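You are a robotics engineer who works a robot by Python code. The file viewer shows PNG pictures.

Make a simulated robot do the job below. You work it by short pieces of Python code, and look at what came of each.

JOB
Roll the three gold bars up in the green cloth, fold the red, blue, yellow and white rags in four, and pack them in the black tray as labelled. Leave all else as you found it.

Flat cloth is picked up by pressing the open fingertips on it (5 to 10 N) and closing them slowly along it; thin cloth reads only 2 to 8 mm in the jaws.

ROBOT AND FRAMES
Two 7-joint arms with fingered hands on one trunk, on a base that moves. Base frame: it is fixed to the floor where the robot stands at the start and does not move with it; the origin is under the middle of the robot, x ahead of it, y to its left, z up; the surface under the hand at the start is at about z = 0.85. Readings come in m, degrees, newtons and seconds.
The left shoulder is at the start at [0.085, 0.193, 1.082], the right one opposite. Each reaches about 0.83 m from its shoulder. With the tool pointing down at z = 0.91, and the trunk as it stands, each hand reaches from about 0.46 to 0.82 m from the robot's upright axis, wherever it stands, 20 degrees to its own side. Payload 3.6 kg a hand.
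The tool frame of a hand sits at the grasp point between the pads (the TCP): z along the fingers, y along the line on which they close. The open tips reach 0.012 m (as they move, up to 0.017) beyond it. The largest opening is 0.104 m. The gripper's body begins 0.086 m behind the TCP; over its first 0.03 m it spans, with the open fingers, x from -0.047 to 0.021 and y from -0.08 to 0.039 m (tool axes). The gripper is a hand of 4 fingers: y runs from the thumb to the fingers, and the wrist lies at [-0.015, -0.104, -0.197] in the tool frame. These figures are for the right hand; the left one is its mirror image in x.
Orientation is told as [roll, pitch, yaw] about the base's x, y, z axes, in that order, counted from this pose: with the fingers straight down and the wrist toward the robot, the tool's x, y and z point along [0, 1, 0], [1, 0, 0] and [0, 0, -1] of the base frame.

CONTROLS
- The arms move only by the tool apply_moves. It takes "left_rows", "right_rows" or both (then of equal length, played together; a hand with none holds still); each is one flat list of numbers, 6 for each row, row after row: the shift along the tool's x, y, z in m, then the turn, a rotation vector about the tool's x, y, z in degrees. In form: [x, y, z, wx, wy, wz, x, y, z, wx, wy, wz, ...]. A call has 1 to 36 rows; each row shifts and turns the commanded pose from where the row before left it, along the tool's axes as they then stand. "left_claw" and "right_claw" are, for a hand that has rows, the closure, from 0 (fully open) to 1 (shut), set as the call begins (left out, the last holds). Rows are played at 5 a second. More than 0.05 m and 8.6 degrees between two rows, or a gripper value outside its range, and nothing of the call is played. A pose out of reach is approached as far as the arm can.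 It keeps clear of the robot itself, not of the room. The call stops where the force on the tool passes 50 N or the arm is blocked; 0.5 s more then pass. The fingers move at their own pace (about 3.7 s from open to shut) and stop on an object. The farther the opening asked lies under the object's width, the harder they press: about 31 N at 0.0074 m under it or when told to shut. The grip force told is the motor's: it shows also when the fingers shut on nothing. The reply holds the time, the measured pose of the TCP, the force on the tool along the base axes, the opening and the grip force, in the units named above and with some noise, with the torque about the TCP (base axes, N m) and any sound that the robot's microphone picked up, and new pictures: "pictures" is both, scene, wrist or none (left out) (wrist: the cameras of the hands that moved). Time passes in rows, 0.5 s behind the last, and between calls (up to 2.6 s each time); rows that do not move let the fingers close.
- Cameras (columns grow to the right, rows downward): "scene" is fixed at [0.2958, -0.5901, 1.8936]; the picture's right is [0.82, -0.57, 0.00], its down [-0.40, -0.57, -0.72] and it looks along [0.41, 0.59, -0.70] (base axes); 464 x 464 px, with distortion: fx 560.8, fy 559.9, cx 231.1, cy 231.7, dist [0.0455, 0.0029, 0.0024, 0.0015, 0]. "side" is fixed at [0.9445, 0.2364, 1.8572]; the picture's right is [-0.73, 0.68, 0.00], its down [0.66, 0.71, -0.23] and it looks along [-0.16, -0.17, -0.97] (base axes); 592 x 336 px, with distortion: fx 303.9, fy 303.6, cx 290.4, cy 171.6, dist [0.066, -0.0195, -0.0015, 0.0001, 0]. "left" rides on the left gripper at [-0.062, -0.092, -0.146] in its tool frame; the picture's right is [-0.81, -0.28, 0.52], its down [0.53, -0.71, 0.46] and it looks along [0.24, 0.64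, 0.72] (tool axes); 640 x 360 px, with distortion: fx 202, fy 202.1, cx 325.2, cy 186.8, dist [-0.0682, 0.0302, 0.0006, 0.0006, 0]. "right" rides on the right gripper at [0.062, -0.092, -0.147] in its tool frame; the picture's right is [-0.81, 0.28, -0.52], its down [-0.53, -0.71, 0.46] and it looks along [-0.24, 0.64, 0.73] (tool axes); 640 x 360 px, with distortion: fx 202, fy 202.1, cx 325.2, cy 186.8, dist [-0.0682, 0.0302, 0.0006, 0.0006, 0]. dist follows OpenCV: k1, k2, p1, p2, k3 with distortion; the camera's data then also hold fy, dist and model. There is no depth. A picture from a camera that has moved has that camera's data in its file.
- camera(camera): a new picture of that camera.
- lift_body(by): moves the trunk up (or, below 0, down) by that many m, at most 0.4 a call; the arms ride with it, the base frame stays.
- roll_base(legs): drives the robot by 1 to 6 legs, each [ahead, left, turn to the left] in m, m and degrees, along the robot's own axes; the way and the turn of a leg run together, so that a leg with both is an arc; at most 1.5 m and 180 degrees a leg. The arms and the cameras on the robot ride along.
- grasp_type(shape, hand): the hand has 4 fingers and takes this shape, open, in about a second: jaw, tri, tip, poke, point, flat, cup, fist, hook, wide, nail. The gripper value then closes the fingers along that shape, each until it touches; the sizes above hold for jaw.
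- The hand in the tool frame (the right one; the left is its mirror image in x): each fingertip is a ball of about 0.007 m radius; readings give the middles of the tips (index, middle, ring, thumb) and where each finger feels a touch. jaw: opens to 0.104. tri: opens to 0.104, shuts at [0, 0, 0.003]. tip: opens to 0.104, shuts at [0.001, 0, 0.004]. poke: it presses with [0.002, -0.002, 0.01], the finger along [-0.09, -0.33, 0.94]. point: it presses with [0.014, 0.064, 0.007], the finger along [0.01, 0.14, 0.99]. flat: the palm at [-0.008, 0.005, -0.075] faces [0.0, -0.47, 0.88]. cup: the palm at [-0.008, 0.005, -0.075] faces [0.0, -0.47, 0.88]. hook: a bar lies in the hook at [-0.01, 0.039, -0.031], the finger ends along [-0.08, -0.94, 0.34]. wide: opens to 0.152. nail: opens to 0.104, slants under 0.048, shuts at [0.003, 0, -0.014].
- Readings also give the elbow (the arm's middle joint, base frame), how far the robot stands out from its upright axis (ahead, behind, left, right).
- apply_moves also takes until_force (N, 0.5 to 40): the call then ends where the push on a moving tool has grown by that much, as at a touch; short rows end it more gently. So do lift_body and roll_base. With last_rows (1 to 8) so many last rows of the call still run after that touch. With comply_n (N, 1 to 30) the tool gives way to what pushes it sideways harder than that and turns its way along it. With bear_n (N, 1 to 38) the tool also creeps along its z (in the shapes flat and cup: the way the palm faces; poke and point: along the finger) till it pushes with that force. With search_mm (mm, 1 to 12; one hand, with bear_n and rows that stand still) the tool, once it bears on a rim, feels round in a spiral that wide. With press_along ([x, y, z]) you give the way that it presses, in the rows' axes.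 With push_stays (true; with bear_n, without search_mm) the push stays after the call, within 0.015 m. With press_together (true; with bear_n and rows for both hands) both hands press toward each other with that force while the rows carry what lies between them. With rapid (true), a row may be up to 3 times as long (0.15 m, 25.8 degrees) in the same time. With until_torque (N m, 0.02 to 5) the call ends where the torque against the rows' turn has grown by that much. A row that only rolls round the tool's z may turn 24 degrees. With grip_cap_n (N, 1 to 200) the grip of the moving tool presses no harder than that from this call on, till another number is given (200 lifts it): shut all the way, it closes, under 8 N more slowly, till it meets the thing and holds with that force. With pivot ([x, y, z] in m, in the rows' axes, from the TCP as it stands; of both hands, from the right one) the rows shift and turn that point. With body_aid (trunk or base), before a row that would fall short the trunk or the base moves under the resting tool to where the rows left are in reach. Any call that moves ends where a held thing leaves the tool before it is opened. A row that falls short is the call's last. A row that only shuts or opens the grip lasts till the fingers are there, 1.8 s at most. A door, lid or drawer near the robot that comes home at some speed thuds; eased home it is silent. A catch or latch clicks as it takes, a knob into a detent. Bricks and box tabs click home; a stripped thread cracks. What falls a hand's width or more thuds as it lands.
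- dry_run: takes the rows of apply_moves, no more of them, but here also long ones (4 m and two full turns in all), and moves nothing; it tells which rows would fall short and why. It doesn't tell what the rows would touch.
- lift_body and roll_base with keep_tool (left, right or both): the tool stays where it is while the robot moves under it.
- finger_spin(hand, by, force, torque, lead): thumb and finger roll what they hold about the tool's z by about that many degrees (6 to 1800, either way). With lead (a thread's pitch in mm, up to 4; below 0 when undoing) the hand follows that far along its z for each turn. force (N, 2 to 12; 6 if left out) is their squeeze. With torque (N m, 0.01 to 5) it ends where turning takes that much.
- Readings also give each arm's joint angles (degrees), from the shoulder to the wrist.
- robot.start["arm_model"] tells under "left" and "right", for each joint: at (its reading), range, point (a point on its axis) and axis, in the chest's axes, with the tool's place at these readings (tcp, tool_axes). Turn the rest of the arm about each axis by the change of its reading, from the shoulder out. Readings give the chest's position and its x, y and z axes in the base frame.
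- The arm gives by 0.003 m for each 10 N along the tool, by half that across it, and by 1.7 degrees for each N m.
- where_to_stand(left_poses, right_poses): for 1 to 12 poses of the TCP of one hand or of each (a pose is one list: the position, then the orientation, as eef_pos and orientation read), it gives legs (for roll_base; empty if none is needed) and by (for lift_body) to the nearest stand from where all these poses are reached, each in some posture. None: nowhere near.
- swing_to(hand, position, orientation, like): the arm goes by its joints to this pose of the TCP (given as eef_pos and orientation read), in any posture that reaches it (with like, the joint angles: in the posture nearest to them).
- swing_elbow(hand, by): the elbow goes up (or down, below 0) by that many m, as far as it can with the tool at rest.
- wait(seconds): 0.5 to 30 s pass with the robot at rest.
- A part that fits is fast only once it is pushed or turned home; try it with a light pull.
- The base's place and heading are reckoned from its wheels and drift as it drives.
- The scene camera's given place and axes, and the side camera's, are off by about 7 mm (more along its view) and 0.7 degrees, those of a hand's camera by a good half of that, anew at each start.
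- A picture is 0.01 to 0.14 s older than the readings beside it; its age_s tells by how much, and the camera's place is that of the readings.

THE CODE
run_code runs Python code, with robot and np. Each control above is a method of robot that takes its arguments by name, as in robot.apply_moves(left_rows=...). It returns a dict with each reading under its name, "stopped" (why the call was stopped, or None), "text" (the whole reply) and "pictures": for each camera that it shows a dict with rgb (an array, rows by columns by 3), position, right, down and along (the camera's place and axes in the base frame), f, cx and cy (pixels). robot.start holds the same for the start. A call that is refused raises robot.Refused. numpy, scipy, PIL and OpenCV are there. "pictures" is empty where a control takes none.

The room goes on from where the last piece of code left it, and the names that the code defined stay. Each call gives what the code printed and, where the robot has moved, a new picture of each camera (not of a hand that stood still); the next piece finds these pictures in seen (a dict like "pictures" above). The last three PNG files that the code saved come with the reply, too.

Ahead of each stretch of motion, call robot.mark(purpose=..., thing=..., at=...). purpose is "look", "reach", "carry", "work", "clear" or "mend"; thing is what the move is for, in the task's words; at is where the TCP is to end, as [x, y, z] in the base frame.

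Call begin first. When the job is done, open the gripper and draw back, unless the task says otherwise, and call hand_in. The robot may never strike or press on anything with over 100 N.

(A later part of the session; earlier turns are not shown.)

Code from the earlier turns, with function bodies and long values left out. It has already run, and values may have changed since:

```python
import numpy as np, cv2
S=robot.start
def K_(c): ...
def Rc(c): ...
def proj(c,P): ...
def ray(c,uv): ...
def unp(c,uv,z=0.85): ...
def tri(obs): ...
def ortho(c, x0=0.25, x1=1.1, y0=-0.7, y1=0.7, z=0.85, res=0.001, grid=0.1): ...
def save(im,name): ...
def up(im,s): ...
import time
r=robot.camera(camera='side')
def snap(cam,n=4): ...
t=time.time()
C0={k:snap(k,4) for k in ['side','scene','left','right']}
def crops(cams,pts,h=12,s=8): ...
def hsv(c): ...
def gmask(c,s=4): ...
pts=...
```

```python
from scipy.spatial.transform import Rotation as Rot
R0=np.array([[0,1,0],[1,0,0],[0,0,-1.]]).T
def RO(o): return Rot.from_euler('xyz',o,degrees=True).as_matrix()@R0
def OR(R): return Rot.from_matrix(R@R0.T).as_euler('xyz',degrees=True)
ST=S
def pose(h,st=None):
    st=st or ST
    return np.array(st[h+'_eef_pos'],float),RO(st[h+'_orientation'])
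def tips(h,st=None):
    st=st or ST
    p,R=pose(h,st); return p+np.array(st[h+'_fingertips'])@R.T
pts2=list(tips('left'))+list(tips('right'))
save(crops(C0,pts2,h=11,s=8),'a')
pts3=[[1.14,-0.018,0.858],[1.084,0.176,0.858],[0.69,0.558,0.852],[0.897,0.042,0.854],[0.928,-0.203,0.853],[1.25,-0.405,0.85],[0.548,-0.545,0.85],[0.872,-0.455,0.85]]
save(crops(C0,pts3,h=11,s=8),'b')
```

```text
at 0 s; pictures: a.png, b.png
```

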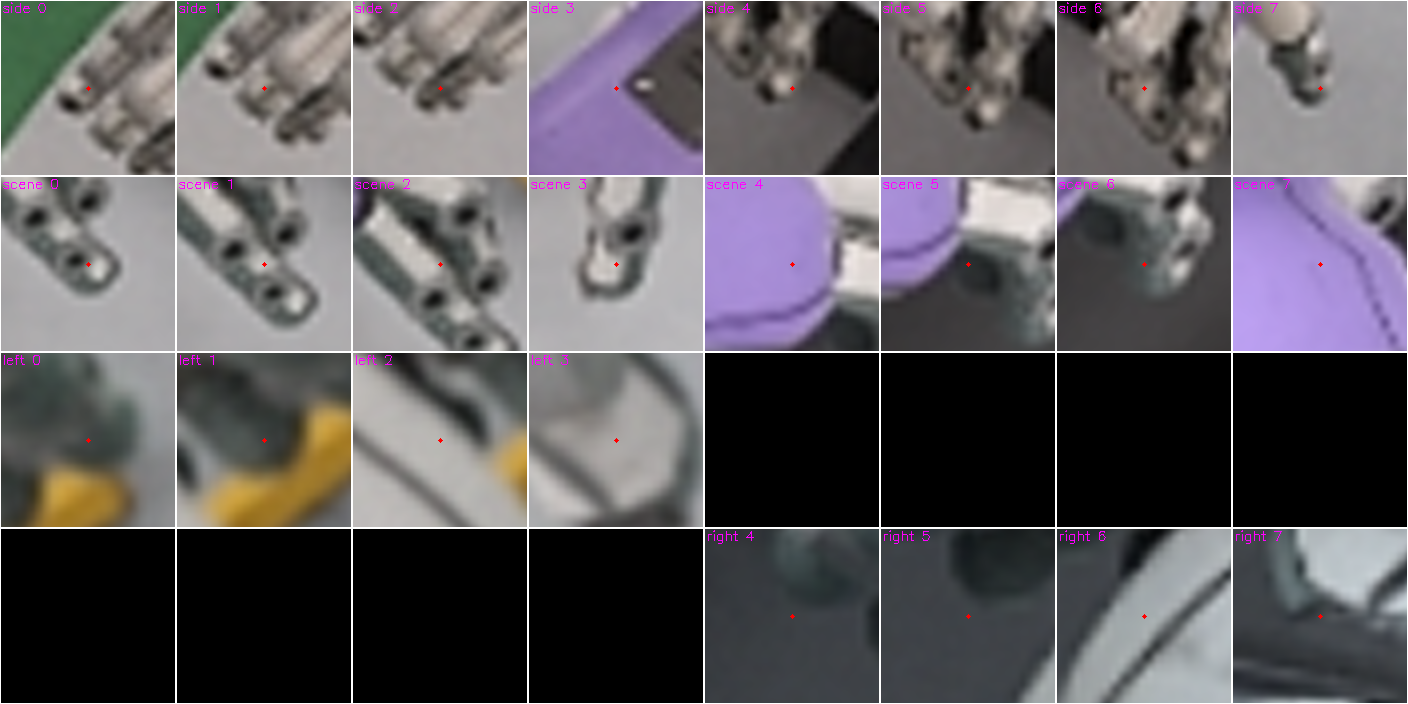

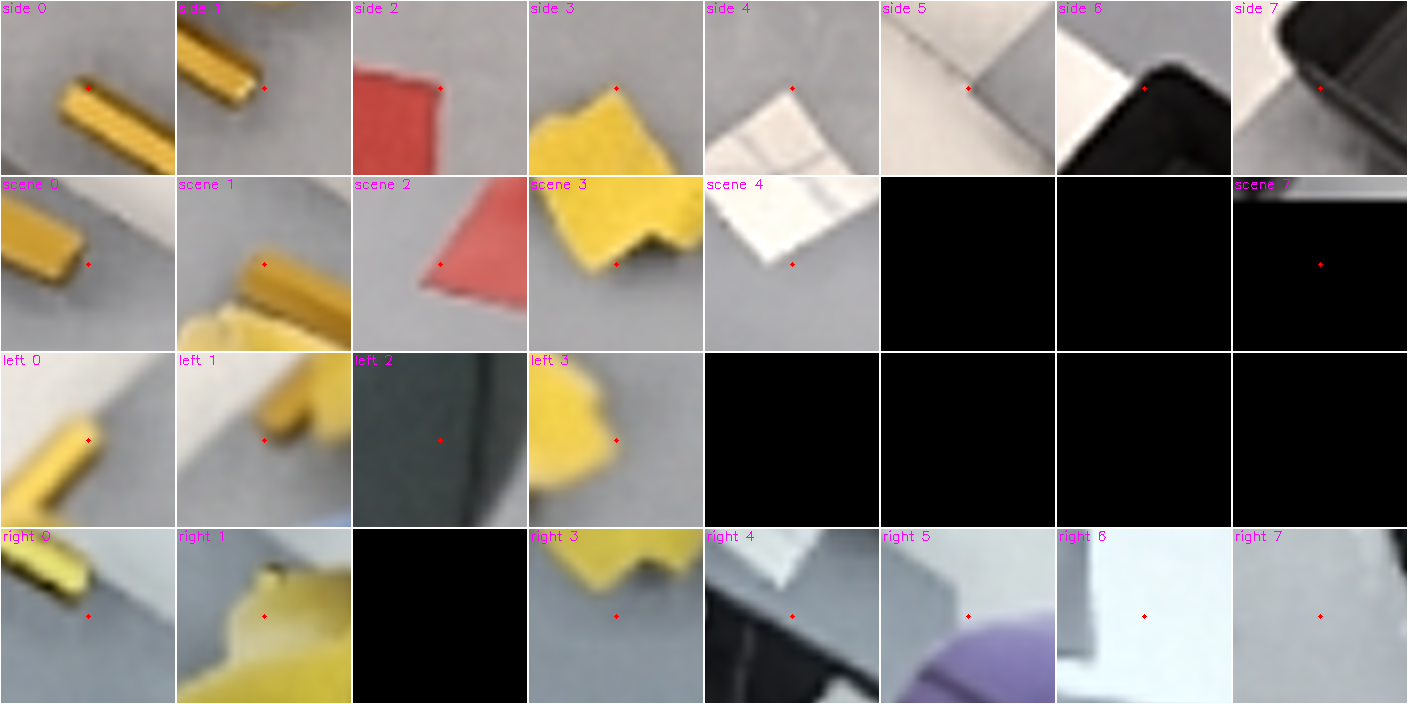

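```python
from scipy.optimize import least_squares
CORR={k:np.zeros(6) for k in ['side','scene','left','right']}
def corr(c,name,x=None):
    x=CORR[name] if x is None else x
    R=Rc(c); d=dict(c)
    d['position']=c['position']+R.T@x[:3]
    Rn=Rot.from_rotvec(x[3:]).as_matrix()@R
    d['right'],d['down'],d['along']=Rn
    return d
allp=[np.array(p) for p in pts]+[np.array(p) for p in pts3[:6]]
O={'side':{0:(0,.9),1:(-.9,.4),2:(0,-.25),3:(-.25,.5),4:(-.5,.25),5:(-1.25,-.5),6:(-1.75,-.75),7:(-.6,.6),8:(-2.25,.9),9:(-2,.5),10:(0,-.6),11:(0,-.25),12:(-.1,-.1)},
 'scene':{0:(-1.5,.25),1:(-1.25,.25),3:(-.9,.9),4:(-.9,1.4),5:(-.75,1.75),6:(.5,1.75),7:(-1.5,1),8:(-2.25,-.5),9:(-1.5,.5),10:(-2.75,2.9),11:(-3,1.1),12:(-3.1,.25)},
 'left':{0:(-.1,-.1),1:(-.25,-.25),3:(-.1,.9),8:(.5,-1.25),11:(.5,1.25)},
 'right':{0:(-5.75,-7.6),1:(-.25,-3.6),2:(.4,-3.25),8:(-.5,-3.6),11:(-2,-2.6),12:(-1.1,-3.1)}}
OF=[('side',7,(-1.25,0),1),('side',0,(-1.5,.9),1.5),('scene',0,(.5,.5),1),('scene',3,(-1.25,1.6),1),('right',4,(3.25,-6.4),2),('right',5,(4,-7),2),('right',7,(2,-7),3),('left',1,(-1.75,-1.9),2),('left',3,(0,1),3)]
names=list(CORR); allp=allp[:13]
def res(x):
    r=[];cs={n:corr(C0[n],n,x[6*i:6*i+6]) for i,n in enumerate(names)}
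    P=x[25:].reshape(-1,3); zt=x[24]
    for i,n in enumerate(names):
        sp,sr=(0.006,0.009) if i<2 else (0.0035,0.005)
        r+=list(x[6*i:6*i+3]/sp)+list(x[6*i+3:6*i+6]/sr)
        for j,o in O[n].items():
            r+=list((proj(cs[n],P[j])[0]-proj(C0[n],allp[j])[0]-o)/(0.5 if j<4 else 0.8))
    for n,j,o,s in OF: r+=list((proj(cs[n],pts2[j])[0]-proj(C0[n],pts2[j])[0]-o)/s)
    for j in range(13):
        if j<4: r.append((P[j,2]-zt-0.002)/0.001)
        elif j<10: r.append((P[j,2]-zt-0.008)/0.001)
        else: r.append((P[j,2]-zt-0.004)/0.004)
    r.append((zt-0.85)/0.005)
    return np.array(r)
x0=np.r_[np.zeros(24),0.85,np.ravel(allp)]
sol=least_squares(res,x0); x=sol.x
np.set_printoptions(precision=4,suppress=True,linewidth=150)
print(sol.cost,len(sol.fun),x[24]); print(x[:24].reshape(4,6)); print(x[25:].reshape(-1,3))
for i,n in enumerate(names): CORR[n]=x[6*i:6*i+6].copy()
FEAT=x[25:].reshape(-1,3).copy()
# ---- arm model
AM=S['arm_model']
def fk(h,q,full=False):
    m=AM[h]; R=np.eye(3); t=np.zeros(3); axs=[];ps=[]
    for i in range(7):
        a=np.array(m['axis'][i]);a=a/np.linalg.norm(a);p=np.array(m['point'][i])
        axs.append(R@a); ps.append(R@p+t)
        Ri=Rot.from_rotvec(a*np.radians(q[i]-m['at'][i])).as_matrix()
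        t=t+R@(p-Ri@p); R=R@Ri
    P=R@np.array(m['tcp'])+t; Rt=R@np.array(m['tool_axes']).T
    return (P,Rt,np.array(axs),np.array(ps)) if full else (P,Rt)
def chest(st=None):
    st=st or ST
    return np.array(st['chest position'],float),np.array(st['chest axes'],float).T
for h in ['left','right']:
    P,Rt=fk(h,S[h+'_joint angles']); cp,cR=chest(); print(cp+cR@P,OR(cR@Rt))
def ik(h,p,R,q0,ch=None,iters=60):
    cp,cR=ch or chest(); pc=cR.T@(np.array(p)-cp); Rt=cR.T@R
    q=np.array(q0,float); rg=np.array(AM[h]['range']); lo,hi=rg[:,0]+2,rg[:,1]-2
    for it in range(iters):
        P,Rr,ax,ps=fk(h,q,True)
        e=np.r_[pc-P,0.2*Rot.from_matrix(Rt@Rr.T).as_rotvec()]
        if np.linalg.norm(e)<3e-4: break
        J=np.vstack([np.cross(ax,P-ps).T,0.2*ax.T])
        for k in range(3):
            dq=J.T@np.linalg.solve(J@J.T+1e-4*np.eye(6),e)
            bad=((q<=lo+1e-6)&(dq<0))|((q>=hi-1e-6)&(dq>0))
            if not bad.any(): break
            J[:,bad]=0
        dq=np.degrees(dq); dq*=min(1,15/max(1e-9,np.abs(dq).max()))
        q=np.clip(q+dq,lo,hi)
    return q,np.linalg.norm(e[:3]),np.degrees(np.linalg.norm(e[3:])/0.2),cp+cR@ps[3]
```

```text
10.114240346164433 128 0.850408053719434
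[[ 0.0017  0.0006  0.0066 -0.002  -0.0025  0.0035]
 [-0.0002 -0.0015 -0.0014  0.     -0.0012 -0.0021]
 [ 0.0005  0.0004  0.0006  0.0025  0.0016  0.0015]
 [-0.0028  0.0051  0.0004  0.0052 -0.0011 -0.0016]]
[[ 0.752   0.2827  0.8527]
 [ 0.7971  0.0128  0.8521]
 [ 0.4679 -0.0381  0.8524]
 [ 0.4228  0.2316  0.8524]
 [ 0.6629  0.294   0.8584]
 [ 0.6384  0.4927  0.8585]
 [ 0.8047  0.3971  0.8585]
 [ 0.9963  0.4575  0.8584]
 [ 1.1388 -0.0158  0.8587]
 [ 1.0822  0.1759  0.8584]
 [ 0.6824  0.5552  0.8517]
 [ 0.8915  0.0448  0.8525]
 [ 0.9237 -0.1993  0.8529]]
[0.499  0.2545 0.983 ] [-0.     -0.0429  0.0627]
[ 0.5578 -0.2064  1.046 ] [-0.0641 -0.0011  0.1797]
at 0 s; pictures: none, as the robot has not moved
```

```python
def HR(h,yaw=0,pitch=0,out=0):
    """pitch>0: wrist goes forward (tips point back); out>0: wrist leans outward"""
    s=-1 if h=='left' else 1
    return Rot.from_euler('z',yaw,degrees=True).as_matrix()@Rot.from_euler('y',pitch,degrees=True).as_matrix()@Rot.from_euler('x',s*out,degrees=True).as_matrix()@R0
print(HR('left',0,30,0)[:,2],HR('left',0,0,20)[:,2])
qL=np.array(S['left_joint angles'])
for dz in [0,0.08]:
  cp,cR=chest(); ch=(cp+[0,0,dz],cR)
  for y in [0.07,0.15,0.3]:
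    for pit in [-35,-20,0,20,40,60]:
        ok=[]
        for xx in np.arange(0.26,0.96,0.02):
            q,e,er,el=ik('left',[xx,y,0.865],HR('left',0,pit,10),qL,ch)
            if e<0.002 and er<1: ok.append(xx)
        print(dz,y,pit,(round(min(ok),2),round(max(ok),2)) if ok else None)
```

```text
[-0.5    0.    -0.866] [ 0.     -0.342  -0.9397]
0 0.07 -35 (np.float64(0.5), np.float64(0.86))
0 0.07 -20 (np.float64(0.48), np.float64(0.84))
0 0.07 0 (np.float64(0.44), np.float64(0.78))
0 0.07 20 (np.float64(0.36), np.float64(0.7))
0 0.07 40 (np.float64(0.28), np.float64(0.64))
0 0.07 60 (np.float64(0.26), np.float64(0.56))
0 0.15 -35 (np.float64(0.5), np.float64(0.86))
0 0.15 -20 (np.float64(0.5), np.float64(0.84))
0 0.15 0 (np.float64(0.44), np.float64(0.78))
0 0.15 20 (np.float64(0.38), np.float64(0.72))
0 0.15 40 (np.float64(0.3), np.float64(0.64))
0 0.15 60 (np.float64(0.26), np.float64(0.56))
0 0.3 -35 (np.float64(0.44), np.float64(0.84))
0 0.3 -20 (np.float64(0.44), np.float64(0.82))
0 0.3 0 (np.float64(0.38), np.float64(0.76))
0 0.3 20 (np.float64(0.32), np.float64(0.7))
0 0.3 40 (np.float64(0.26), np.float64(0.62))
0 0.3 60 (np.float64(0.26), np.float64(0.54))
0.08 0.07 -35 (np.float64(0.42), np.float64(0.84))
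0.08 0.07 -20 (np.float64(0.44), np.float64(0.82))
0.08 0.07 0 (np.float64(0.42), np.float64(0.78))
0.08 0.07 20 (np.float64(0.34), np.float64(0.7))
0.08 0.07 40 (np.float64(0.28), np.float64(0.62))
0.08 0.07 60 (np.float64(0.26), np.float64(0.56))
0.08 0.15 -35 (np.float64(0.44), np.float64(0.84))
0.08 0.15 -20 (np.float64(0.46), np.float64(0.82))
0.08 0.15 0 (np.float64(0.42), np.float64(0.78))
0.08 0.15 20 (np.float64(0.36), np.float64(0.7))
0.08 0.15 40 (np.float64(0.28), np.float64(0.64))
0.08 0.15 60 (np.float64(0.26), np.float64(0.56))
0.08 0.3 -35 (np.float64(0.32), np.float64(0.82))
0.08 0.3 -20 (np.float64(0.38), np.float64(0.8))
0.08 0.3 0 (np.float64(0.36), np.float64(0.76))
0.08 0.3 20 (np.float64(0.3), np.float64(0.68))
0.08 0.3 40 (np.float64(0.26), np.float64(0.62))
0.08 0.3 60 (np.float64(0.26), np.float64(0.54))
at 0 s; pictures: none, as the robot has not moved
```

```python
from scipy.ndimage import gaussian_filter1d
from scipy.spatial.transform import Slerp
LOG=[]
def upd(r):
    global ST
    if 'left_eef_pos' in r: ST=r
    LOG.append({k:v for k,v in r.items() if k!='pictures'})
    return r
def brief(r=None,hs=('left','right')):
    r=r or ST
    print('t',r.get('time_s'),'stopped:',r.get('stopped'))
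    for h in hs:
        print(' ',h,np.array(r[h+'_eef_pos']),np.array(r[h+'_orientation']),'F',r[h+'_ft_force'],'w',r[h+'_gripper_width'],'g',r[h+'_grasp_force'])
    for k in r:
        if k not in S and k not in('pictures',): print('  ',k,':',r[k])
def dense(p0,R0_,wps,vl,va,blend):
    Ps=[np.array(p0,float)]+[np.array(w[0],float) for w in wps]; Rs=[R0_]
    for w in wps: Rs.append(Rs[-1] if w[1] is None else w[1])
    P=[Ps[0]];Q=[Rot.from_matrix(Rs[0]).as_quat()]
    for i in range(len(wps)):
        sl=wps[i][2] if len(wps[i])>2 else 1.0
        rv=Rot.from_matrix(Rs[i].T@Rs[i+1]).as_rotvec()
        c=max(np.linalg.norm(Ps[i+1]-Ps[i])/vl,np.degrees(np.linalg.norm(rv))/va,0.05)/sl
        n=max(1,int(round(c*20)))
        for k in range(1,n+1):
            P.append(Ps[i]+(Ps[i+1]-Ps[i])*k/n)
            q=Rot.from_matrix(Rs[i]@Rot.from_rotvec(rv*k/n).as_matrix()).as_quat()
            Q.append(q if q@Q[-1]>0 else -q)
    P=np.array(P);Q=np.array(Q)
    if blend>0:
        m=int(blend*20*2.5)
        P=gaussian_filter1d(np.pad(P,((m,m),(0,0)),'edge'),blend*20,axis=0,mode='nearest',truncate=2.5)
        Q=gaussian_filter1d(np.pad(Q,((m,m),(0,0)),'edge'),blend*20,axis=0,mode='nearest',truncate=2.5)
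    return P,Q
def sample(P,Q,n):
    t=np.linspace(0,len(P)-1,n+1)[1:]; ix=np.arange(len(P))
    p=np.stack([np.interp(t,ix,P[:,k]) for k in range(3)],1); q=np.stack([np.interp(t,ix,Q[:,k]) for k in range(4)],1)
    return [(a,Rot.from_quat(b).as_matrix()) for a,b in zip(p,q)]
def torows(p,R,ps):
    rows=[]
    for a,B in ps:
        rows+=list(R.T@(a-p))+list(np.degrees(Rot.from_matrix(R.T@B).as_rotvec())); p,R=a,B
    return [float(round(v,6)) for v in rows]
def plan(L=None,R=None,vl=0.04,va=7.5,blend=0.6,nmin=1,start=None):
    D={}
    for h,w in(('left',L),('right',R)):
        if w is not None:
            p,Rm=(start or {}).get(h) or pose(h); D[h]=(p,Rm,dense(p,Rm,w,vl,va,blend))
    n=max(nmin,max(int(np.ceil((len(d[2][0])-1)/20)) for d in D.values()))
    PS={h:sample(*d[2],n) for h,d in D.items()}
    return {h+'_rows':torows(d[0],d[1],PS[h]) for h,d in D.items()},PS
def dry(L=None,R=None,**k):
    rows,PS=plan(L,R,**k)
    n=len(list(PS.values())[0])
    if n>36:
        st=int(np.ceil(n/36)); rows={}
        for h,ps in PS.items():
            q=ps[::-1][::st][::-1]; rows[h+'_rows']=torows(*pose(h),q)
    r=robot.dry_run(**rows); print(n,'rows:',r['text']); return r
def go(L=None,R=None,lc=None,rc=None,vl=0.04,va=7.5,blend=0.6,nmin=1,hold=0,show=True,start=None,**kw):
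    rows,PS=plan(L,R,vl,va,blend,nmin,start)
    for k in rows: rows[k]=rows[k]+[0.0]*6*hold
    n=len(list(rows.values())[0])//6
    parts=int(np.ceil(n/36)); per=int(np.ceil(n/parts))
    for i in range(parts):
        a={k:v[i*per*6:(i+1)*per*6] for k,v in rows.items()}
        if lc is not None: a['left_claw']=float(lc)
        if rc is not None: a['right_claw']=float(rc)
        r=upd(robot.apply_moves(**a,**kw))
        if r['stopped']: break
    if show: brief(r,[k[:-5] for k in rows])
    return r
def still(hs,n,lc=None,rc=None,show=True,**kw):
    a={h+'_rows':[0.0]*6*n for h in hs}
    if lc is not None: a['left_claw']=float(lc)
    if rc is not None: a['right_claw']=float(rc)
    r=upd(robot.apply_moves(**a,**kw))
    if show: brief(r,hs)
    return r
def cl(w): return float(np.clip(1-w/0.104,0,1))
def look(n,k=3): return corr(snap(n,k),n)
def mark(p,t,at): robot.mark(purpose=p,thing=t,at=[float(v) for v in at])
ZT=0.8504
b1=(FEAT[4]+FEAT[5])/2
Rb1=HR('left',7.0,0,0)
tg=b1+[0,0,0.045]+0.003*Rb1[:,0]*-1
L=[(tg+[-0.02,-0.02,0.03],Rb1),(tg,Rb1)]
dry(L=L)
mark('reach','gold bar',b1)
t=time.time(); r=go(L=L,lc=cl(0.042),nmin=10); print(time.time()-t); print(r['text'])
```

```text
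9 rows: every row is in reach
left fingertips at the last pose, as now bent (base frame): [[0.709, 0.392, 0.9], [0.708, 0.409, 0.899], [0.707, 0.426, 0.903], [0.592, 0.383, 0.901]]
t 2.3 stopped: None
  left [0.6509 0.3906 0.9029] [-0.1 -0.1  7.1] F [-0.2, 0.0, -0.1] w 0.0414 g 0.1
   left joints allow a turn about the tool's z of : [60.0, -100.0]
0.6568737030029297
time_s: 2.3
left_eef_pos: [0.6509, 0.3906, 0.9029]
left_orientation: [-0.1, -0.1, 7.1]
left_ft_force: [-0.2, 0.0, -0.1]
left_wrist_torque: [-0.01, -0.02, 0.01]
left_gripper_width: 0.0414
left_grasp_force: 0.1
left_shape: jaw
left_fingertips: [[-0.0056, 0.0278, 0.0039], [0.0108, 0.0278, 0.0041], [0.0273, 0.028, 0.0], [0.0007, -0.0297, 0.0034]]
left_joint angles: [94.9, 52.6, -39.1, 78.3, 53.8, -76.8, 19.4]
left_elbow: [0.275, 0.429, 1.004]
right_eef_pos: [0.5576, -0.2066, 1.046]
right_orientation: [-0.1, 0.0, 0.1]
right_ft_force: [0.1, -0.1, 0.0]
right_wrist_torque: [0.01, 0.01, 0.01]
right_gripper_width: 0.1037
right_grasp_force: 0.0
right_shape: jaw
right_fingertips: [[0.0064, 0.0584, 0.0032], [-0.0106, 0.0587, 0.0045], [-0.0277, 0.059, -0.0004], [-0.0009, -0.0597, 0.0027]]
right_joint angles: [124.3, 51.2, -59.9, 107.2, -110.8, 96.5, -131.3]
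right_elbow: [0.299, -0.42, 1.099]
left joints allow a turn about the tool's z of: [60.0, -100.0]
trunk travel left (down, up): [-0.312, 0.224]
robot x, y, heading: [0.0007, -0.0022, -0.2]
stands out: [0.71, 0.28, 0.5, 0.5]
chest position: [0.0681, -0.0, 1.0931]
chest axes: [[0.8326, 0.0, -0.5539], [0.0, 1.0, 0.0], [0.5539, 0.0, 0.8326]]
at 2 s; pictures: scene, left, side
```

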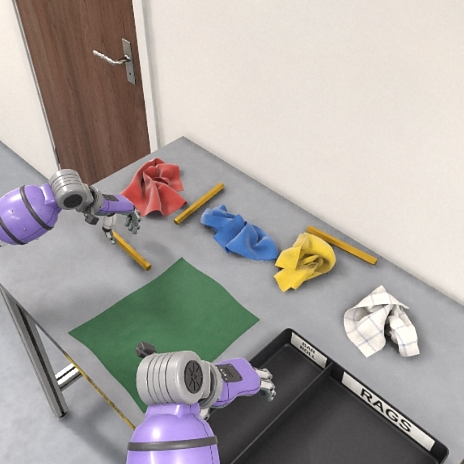

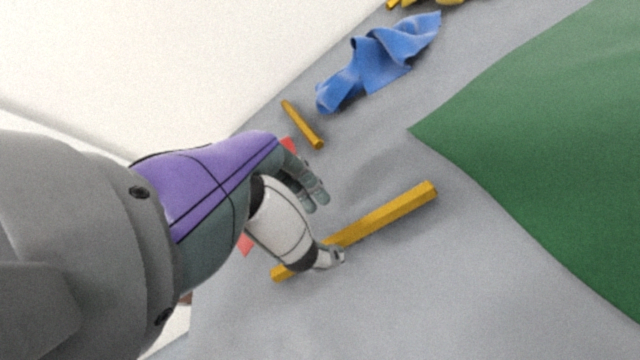

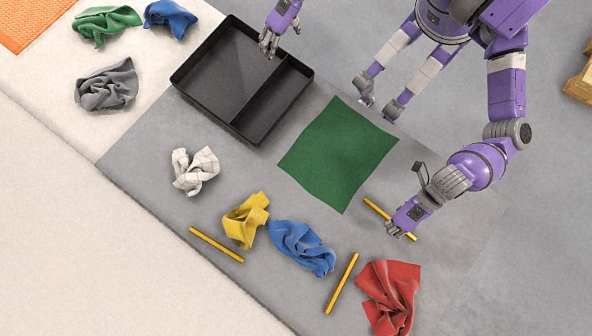

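```python
def draw(c,P,s=2,col=(255,0,0),im=None,lab=False):
    if im is None: im=up(c['rgb'],s)
    for i,(u,v) in enumerate(proj(c,P)):
        if abs(u)<5000:
            q=(int(round((u+.5)*s-.5)),int(round((v+.5)*s-.5))); cv2.circle(im,q,2,col,-1)
            if lab: cv2.putText(im,str(i),(q[0]+4,q[1]-4),0,0.45,col,1)
    return im
cL=look('left')
im=draw(cL,FEAT,2.2); draw(cL,tips('left'),2.2,(0,255,0),im); save(im,'a')
save(ortho(cL,0.58,0.72,0.25,0.53,z=0.8584,res=0.0003,grid=0.02),'b')
```

```text
at 2 s; pictures: a.png, b.png
```

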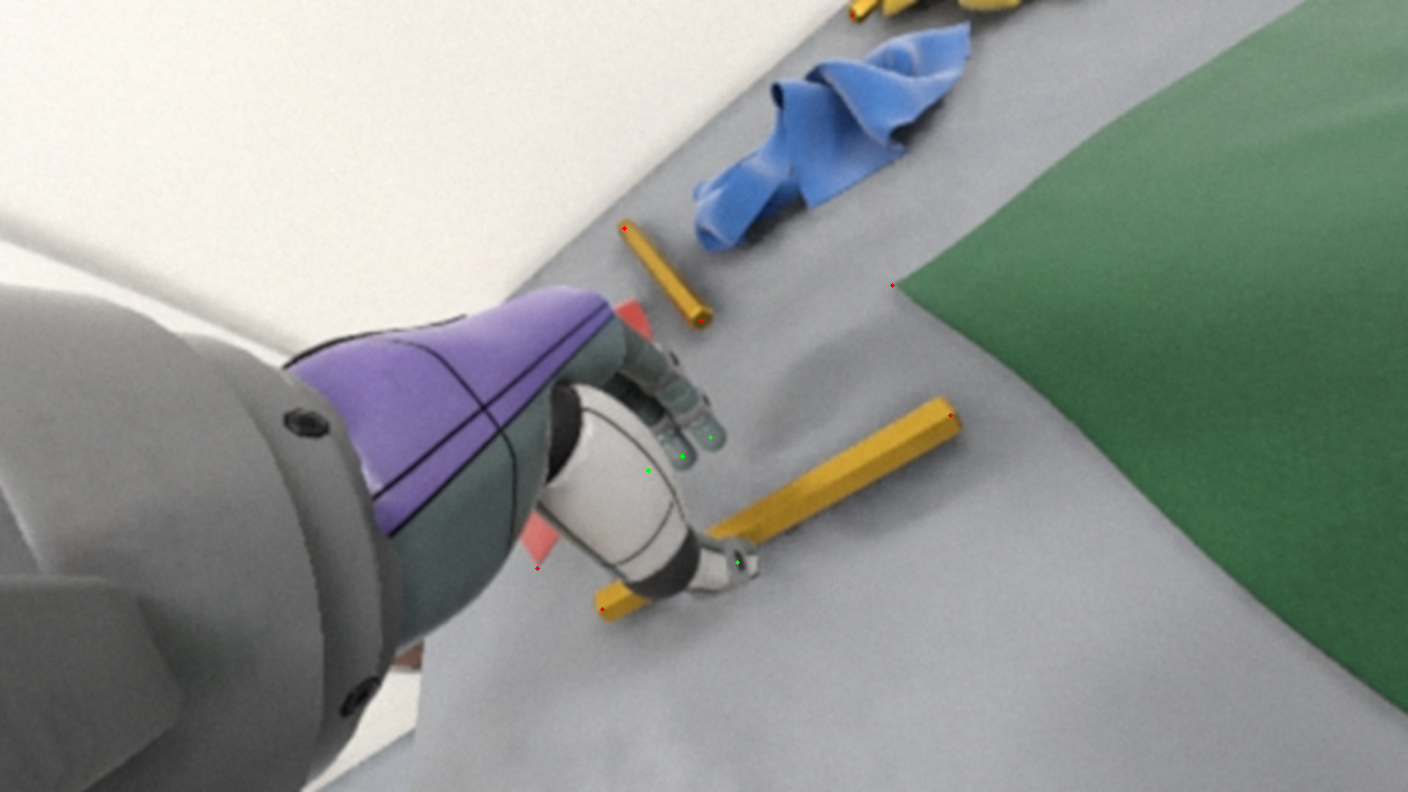

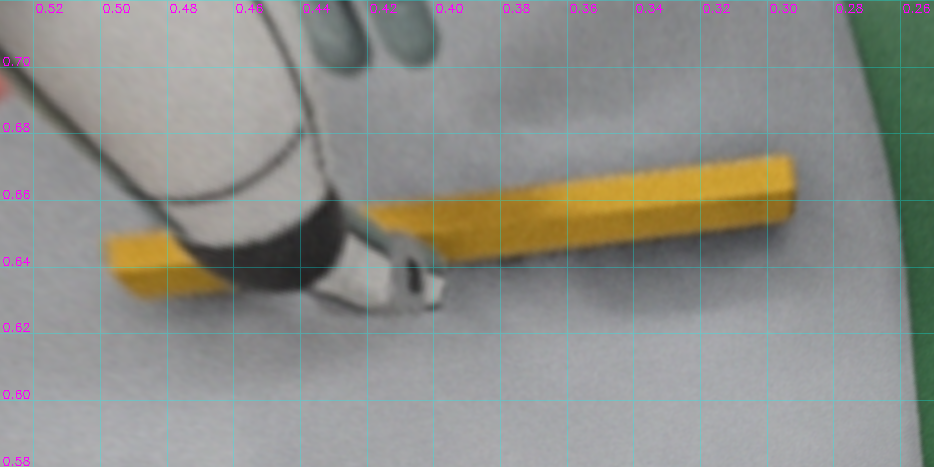

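```python
p,Rm=pose('left')
go(L=[([0.6515,0.391,0.869],Rb1)],blend=0.3,vl=0.02)
r=go(L=[([0.6515,0.391,0.857],Rb1)],blend=0,vl=0.002,until_force=2.5)
print(tips('left'))
```

```text
t 3.5 stopped: None
  left [0.6515 0.3913 0.8694] [-0.1 -0.2  7.1] F [-0.2, 0.3, 0.3] w 0.0414 g 0.0
   left joints allow a turn about the tool's z of : [60.0, -100.0]
t 5.2 stopped: stopped in row 6 (left hand): the force on the tool changed by as much as was asked; the commanded pose now lies on the row's line, as far along as the tool got
  left [0.6517 0.3904 0.8628] [0.2 0.1 7.1] F [0.1, 0.2, 0.6] w 0.0414 g 0.1
   left_touch : [[-0.01, 0.029, 0.0121], None, None, None]
   left joints allow a turn about the tool's z of : [60.0, -100.0]
   stopped in row 6 (left hand) : the force on the tool changed by as much as was asked; the commanded pose now lies on the row's line, as far along as the tool got
[[0.68   0.3883 0.8588]
 [0.6779 0.4046 0.8587]
 [0.6761 0.421  0.8628]
 [0.6221 0.3874 0.8595]]
at 5 s; pictures: scene, left, side
```

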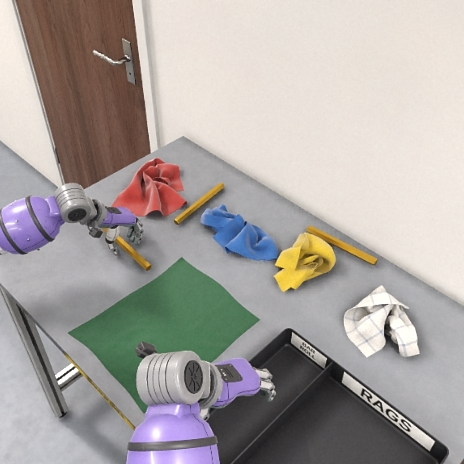

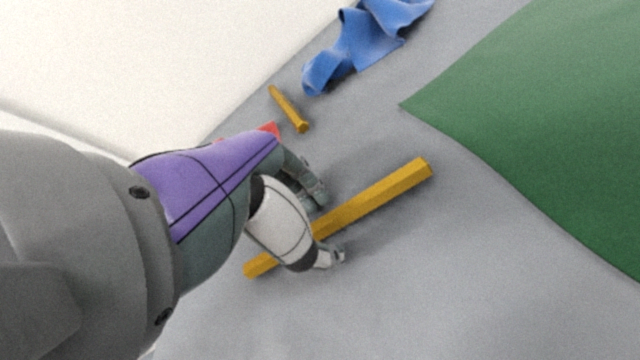

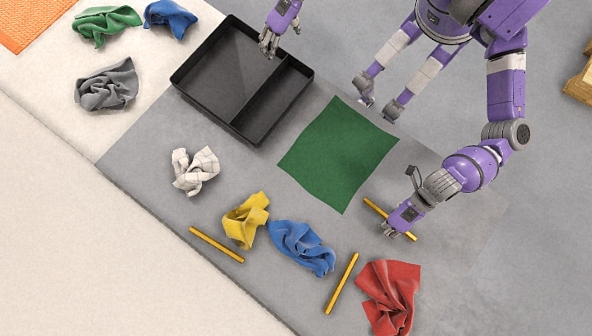

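```python
r=still(['left'],1,lc=1.0,grip_cap_n=22); print(r['left_fingertips'])
mark('carry','gold bar to the green cloth',[0.565,0.116,0.866])
p,Rm=pose('left')
r=go(L=[(p+[-0.002,-0.005,0.035],Rb1)],vl=0.015,blend=0.4,hold=3); print(r['left_wrist_torque'],r['left_fingertips'])
```

```text
t 7.1 stopped: None
  left [0.6516 0.3906 0.8635] [0.4 0.2 7. ] F [0.1, 1.2, 2.7] w 0.0131 g 21.6
   left_mean force : [0.41, 0.33, 1.58]
   left_touch : [[-0.007, 0.007, 0.0041], [0.0107, 0.0066, 0.004], [0.0268, 0.0059, 0.0028], [0.0002, -0.0111, 0.0049]]
   right_mean force : [0.0, -0.19, -0.03]
   left joints allow a turn about the tool's z of : [60.0, -100.0]
[[-0.0071, 0.0122, 0.0041], [0.0106, 0.0121, 0.0035], [0.0272, 0.0111, 0.0008], [-0.001, -0.0157, 0.0031]]
t 8.3 stopped: stopped in row 5 (left hand): the held thing left the tool; the commanded pose is now the measured one
  left [0.6496 0.3864 0.8964] [-0.1  0.3  7. ] F [0.1, 0.0, -0.1] w 0.0 g 2.3
   left joints allow a turn about the tool's z of : [60.0, -100.0]
   stopped in row 5 (left hand) : the held thing left the tool; the commanded pose is now the measured one
[0.0, 0.02, 0.0] [[-0.0054, 0.0063, 0.0047], [0.0108, 0.0054, 0.0035], [0.0266, 0.0037, 0.0008], [0.0001, -0.0078, 0.0025]]
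at 8 s; pictures: scene, left, side
```

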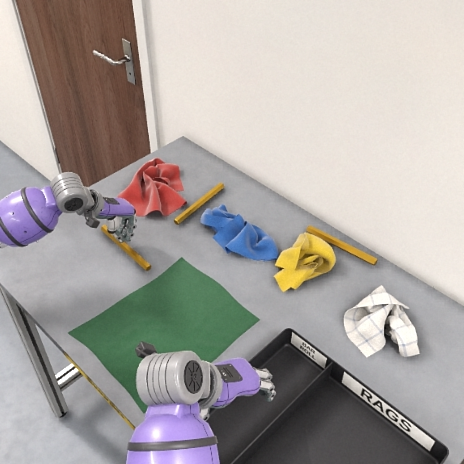

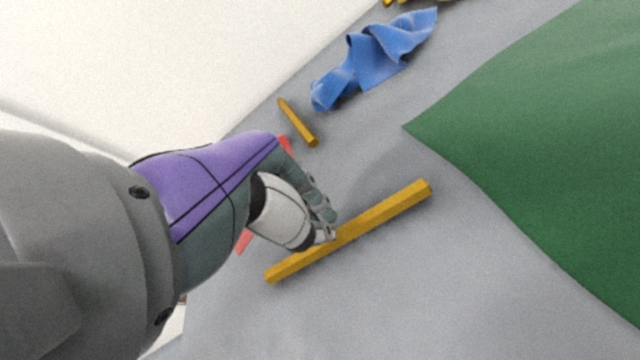

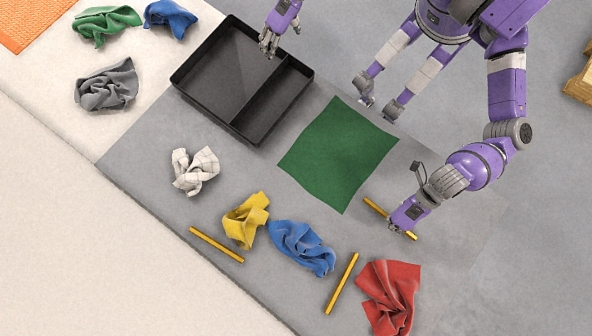

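```python
def barfit(c,guess,z=0.8584,L=0.13,Wd=0.025,ends=True):
    """centre line of a bar from colour; guess=(x,y,yaw of its normal in deg)"""
    a=np.radians(guess[2]); u=np.array([np.cos(a),np.sin(a),0]); v=np.array([-np.sin(a),np.cos(a),0])
    U,V=np.meshgrid(np.arange(-Wd,Wd,0.0005),np.arange(-L,L,0.0005),indexing='ij')
    P=np.array([guess[0],guess[1],z])+U[...,None]*u+V[...,None]*v
    uv=proj(c,P).reshape(U.shape+(2,)).astype(np.float32)
    im=cv2.remap(c['rgb'],uv[...,0],uv[...,1],cv2.INTER_CUBIC).astype(float)
    m=((im[...,0]-im[...,2])/(im[...,0]+im[...,2]+20)>0.25)&(im[...,1]>0.55*im[...,0])
    w=m.sum(0); ok=w>0.8*np.median(w[w>10])
    uc=(m*U).sum(0)/np.maximum(w,1); vv=V[0]
    half=w>0.5*np.median(w[w>10]); v0,v1=vv[half].min(),vv[half].max()
    ok&=(vv>v0+0.012)&(vv<v1-0.012)
    k,b=np.polyfit(vv[ok],uc[ok],1); vm=(v0+v1)/2
    ctr=np.array([guess[0],guess[1],z])+u*(k*vm+b)+v*vm
    return ctr,guess[2]-np.degrees(np.arctan(k)),v1-v0,np.median(w[w>10])*0.0005
for n in ['left','side','scene']:
    print(n,barfit(look(n),(0.651,0.393,7),L=0.112))
mark('mend','gold bar',[0.651,0.393,0.856])
r=upd(robot.grasp_type(shape='nail',hand='left')); brief(r,['left']); print(r['left_fingertips'])
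```

```text
left (array([0.6494, 0.3933, 0.8584]), np.float64(7.748159163159578), np.float64(0.20500000000000018), np.float64(0.02))
side (array([0.6498, 0.3911, 0.8584]), np.float64(7.910968349830313), np.float64(0.19850000000000018), np.float64(0.0195))
scene (array([0.649 , 0.393 , 0.8584]), np.float64(7.933218606507857), np.float64(0.20750000000000018), np.float64(0.0185))
t 9.2 stopped: None
  left [0.6498 0.3864 0.8963] [-0.1  0.3  7. ] F [-0.2, 0.2, 0.2] w 0.0911 g 0.0
[[-0.0002, 0.0553, 0.0034], [0.0096, -0.0052, -0.0438], [0.0251, -0.0075, -0.0524], [-0.0015, -0.0558, 0.0022]]
at 9 s; pictures: scene, left, side
```

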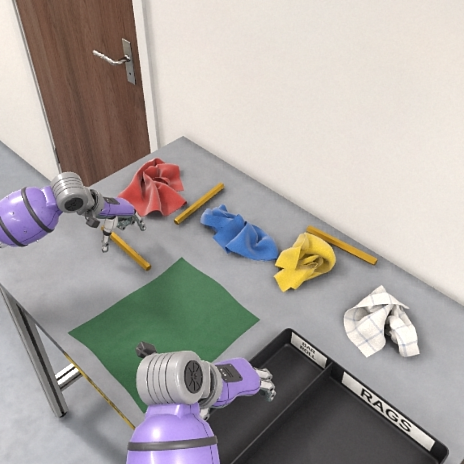

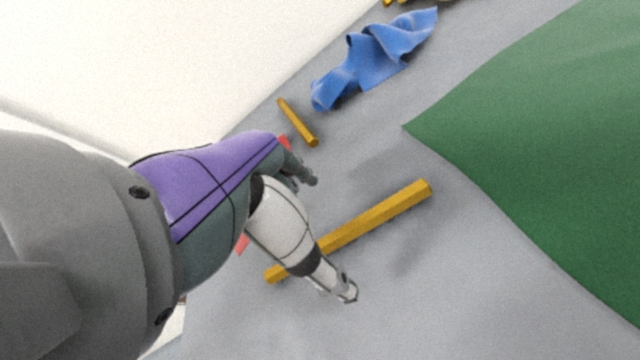

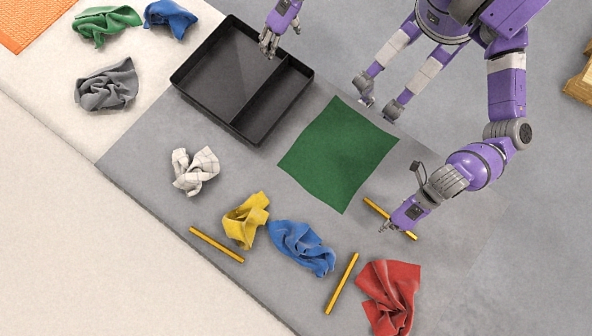

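```python
Rb1=HR('left',7.8,0,0)
bc=np.array([0.6494,0.3925,0.8584])
r=go(L=[(bc+0.002*Rb1[:,0]+[0,0,0.022],Rb1)],lc=cl(0.030),nmin=12,blend=0.3); print(r['left_fingertips']); print(tips('left'))
cL=look('left'); im=draw(cL,tips('left'),4,(0,255,0)); save(im[500:1300,900:1900],'a')
```

```text
t 15.0 stopped: None
  left [0.6495 0.3946 0.8808] [-0.1  0.3  7.5] F [-0.2, 0.0, -0.1] w 0.0292 g 0.1
   left joints allow a turn about the tool's z of : [60.0, -100.0]
[[-0.0021, 0.0224, -0.0136], [0.009, -0.0045, -0.0467], [0.0242, -0.0072, -0.0546], [-0.0025, -0.0234, -0.0152]]
[[0.672  0.3955 0.8943]
 [0.6441 0.403  0.9275]
 [0.6395 0.4178 0.9354]
 [0.6267 0.3891 0.8961]]
at 15 s; pictures: scene, left, side, a.png
```

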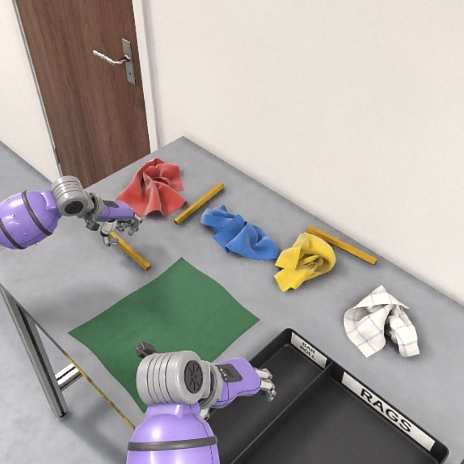

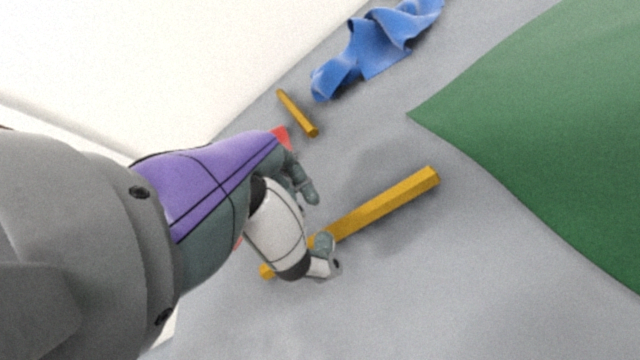

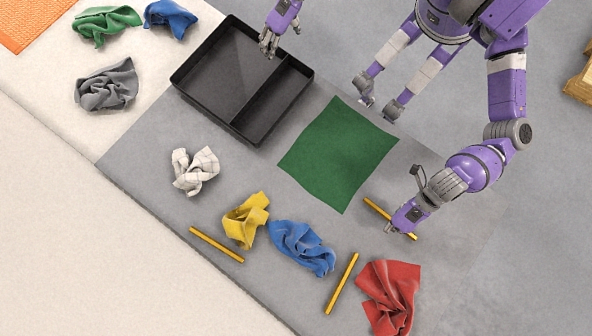

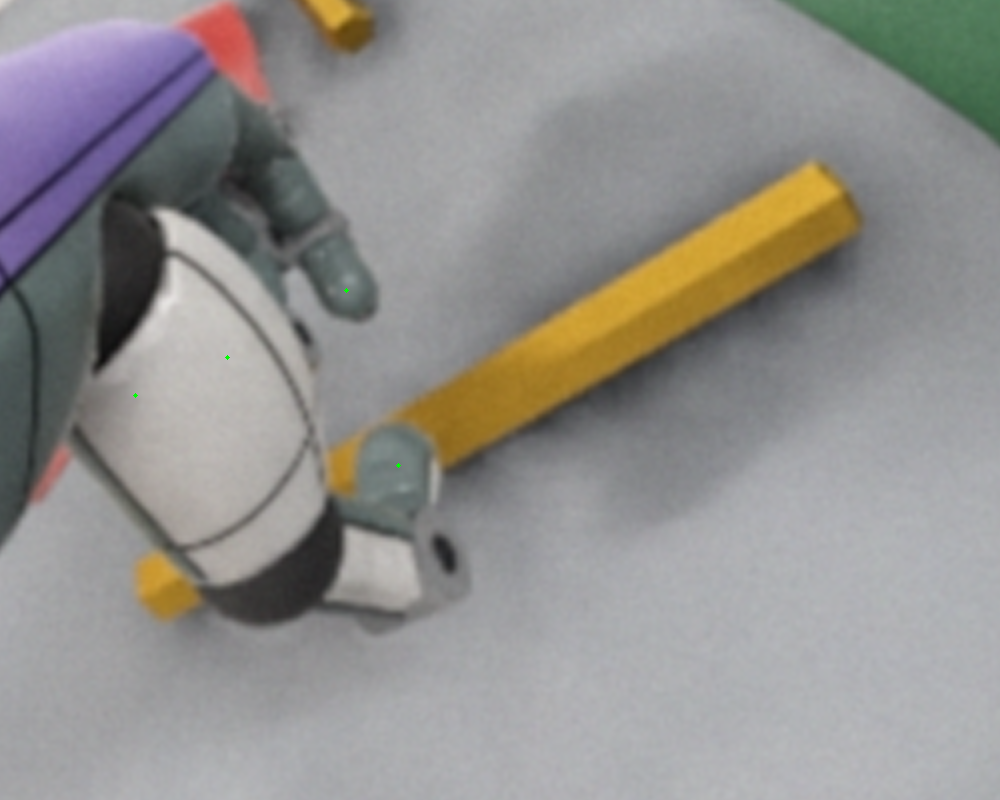

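```python
q=bc+0.002*Rb1[:,0]
go(L=[([q[0],q[1],0.852],Rb1)],blend=0.3,vl=0.015,show=False)
r=go(L=[([q[0],q[1],0.838],Rb1)],blend=0,vl=0.002,until_force=2.5); print(tips('left'))
r=still(['left'],4,lc=1.0,grip_cap_n=8,bear_n=4); print(r['left_fingertips']); print(tips('left'))
cL=look('left'); im=draw(cL,tips('left'),4,(0,255,0)); save(im[500:1300,900:1900],'a')
```

```text
t 18.1 stopped: stopped in row 7 (left hand): the force on the tool changed by as much as was asked; the commanded pose now lies on the row's line, as far along as the tool got
  left [0.6489 0.3946 0.8443] [-0.1 -0.4  8. ] F [0.2, 0.4, 1.1] w 0.0294 g 0.1
   left_touch : [[-0.006, 0.0187, -0.0063], [0.0101, 0.0057, -0.023], None, None]
   left joints allow a turn about the tool's z of : [60.0, -100.0]
   stopped in row 7 (left hand) : the force on the tool changed by as much as was asked; the commanded pose now lies on the row's line, as far along as the tool got
[[0.6711 0.3953 0.8583]
 [0.6429 0.4029 0.891 ]
 [0.638  0.4176 0.8988]
 [0.626  0.3889 0.8593]]
t 20.4 stopped: None
  left [0.649  0.3945 0.8435] [-0.2 -0.6  8. ] F [-0.1, 0.5, 4.2] w 0.0129 g 8.2
   left_mean force : [0.0, 0.57, 4.1]
   left_touch : [[-0.004, 0.0106, -0.0137], None, None, [-0.0036, -0.01, -0.0146]]
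   right_mean force : [-0.03, -0.22, -0.02]
   left joints allow a turn about the tool's z of : [60.0, -100.0]
[[-0.0028, 0.0133, -0.0139], [0.0097, -0.0026, -0.057], [0.0251, -0.0048, -0.065], [-0.0027, -0.0153, -0.015]]
[[0.6624 0.3936 0.8575]
 [0.6445 0.4039 0.9004]
 [0.64   0.4188 0.9084]
 [0.6341 0.3897 0.8583]]
at 20 s; pictures: scene, left, side, a.png
```

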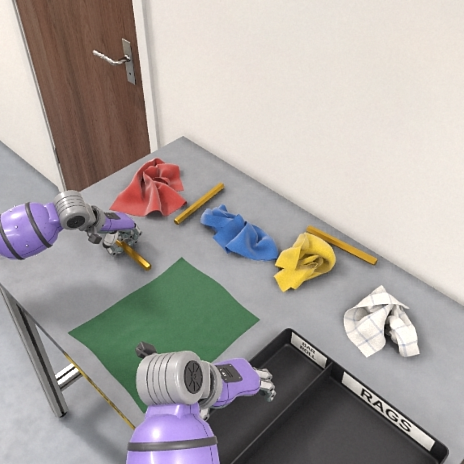

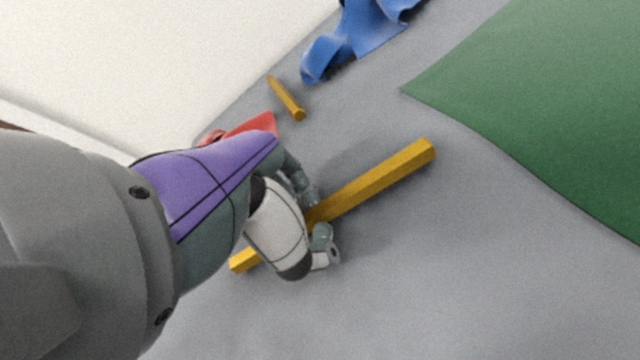

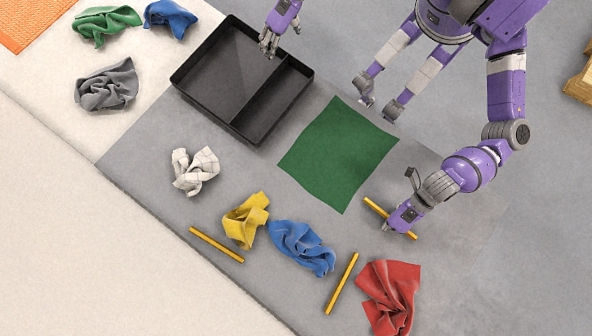

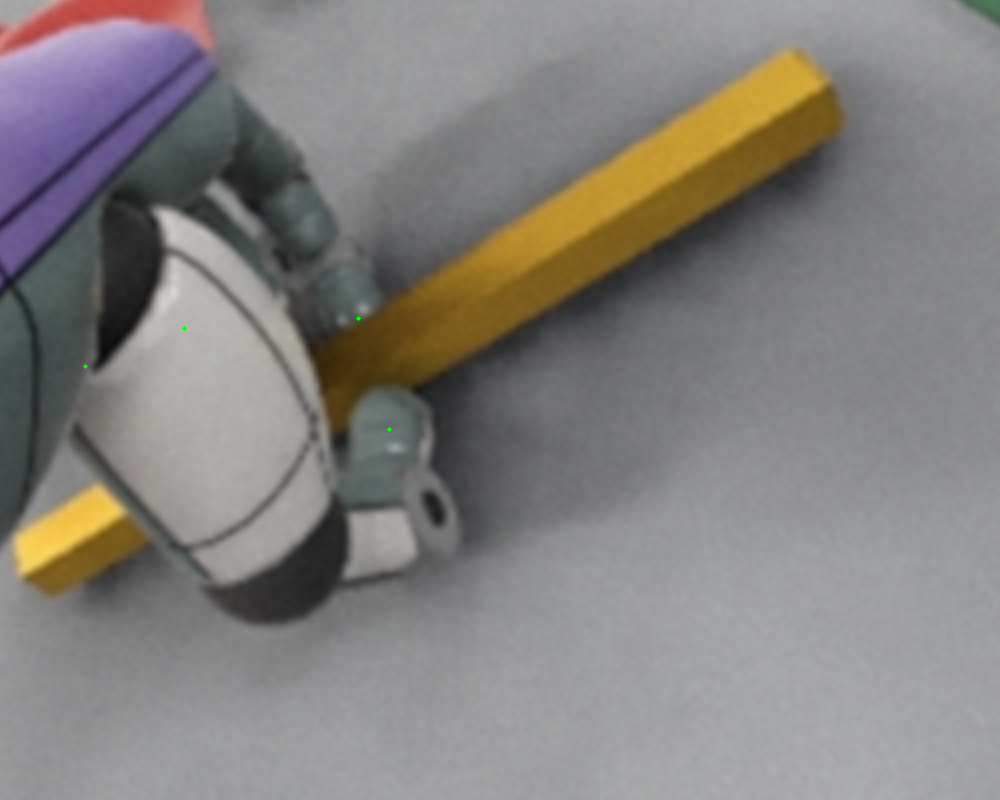

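```python
mark('carry','gold bar to the green cloth',[0.565,0.116,0.848])
p,Rm=pose('left')
r=go(L=[(p+[0,0,0.03],Rb1)],vl=0.008,blend=0.3,hold=3,lc=1.0,grip_cap_n=14); print(r['left_wrist_torque'],r['left_fingertips'])
cL=look('left'); im=draw(cL,tips('left'),4,(0,255,0)); save(im[500:1300,900:1900],'a')
```

```text
t 22.3 stopped: None
  left [0.6499 0.395  0.8712] [0.3 0.  8. ] F [0.0, 0.2, -1.4] w 0.0101 g 13.7
   left_mean force : [0.13, 0.22, -1.3]
   left_touch : [[-0.0023, 0.008, -0.0142], None, None, [-0.003, -0.0104, -0.0125]]
   right_mean force : [-0.03, -0.18, -0.02]
   left joints allow a turn about the tool's z of : [60.0, -100.0]
[-0.01, 0.0, 0.0] [[-0.0031, 0.0115, -0.0138], [0.0097, -0.0026, -0.057], [0.0254, -0.004, -0.0656], [-0.0025, -0.0144, -0.0143]]
at 22 s; pictures: scene, left, side, a.png
```

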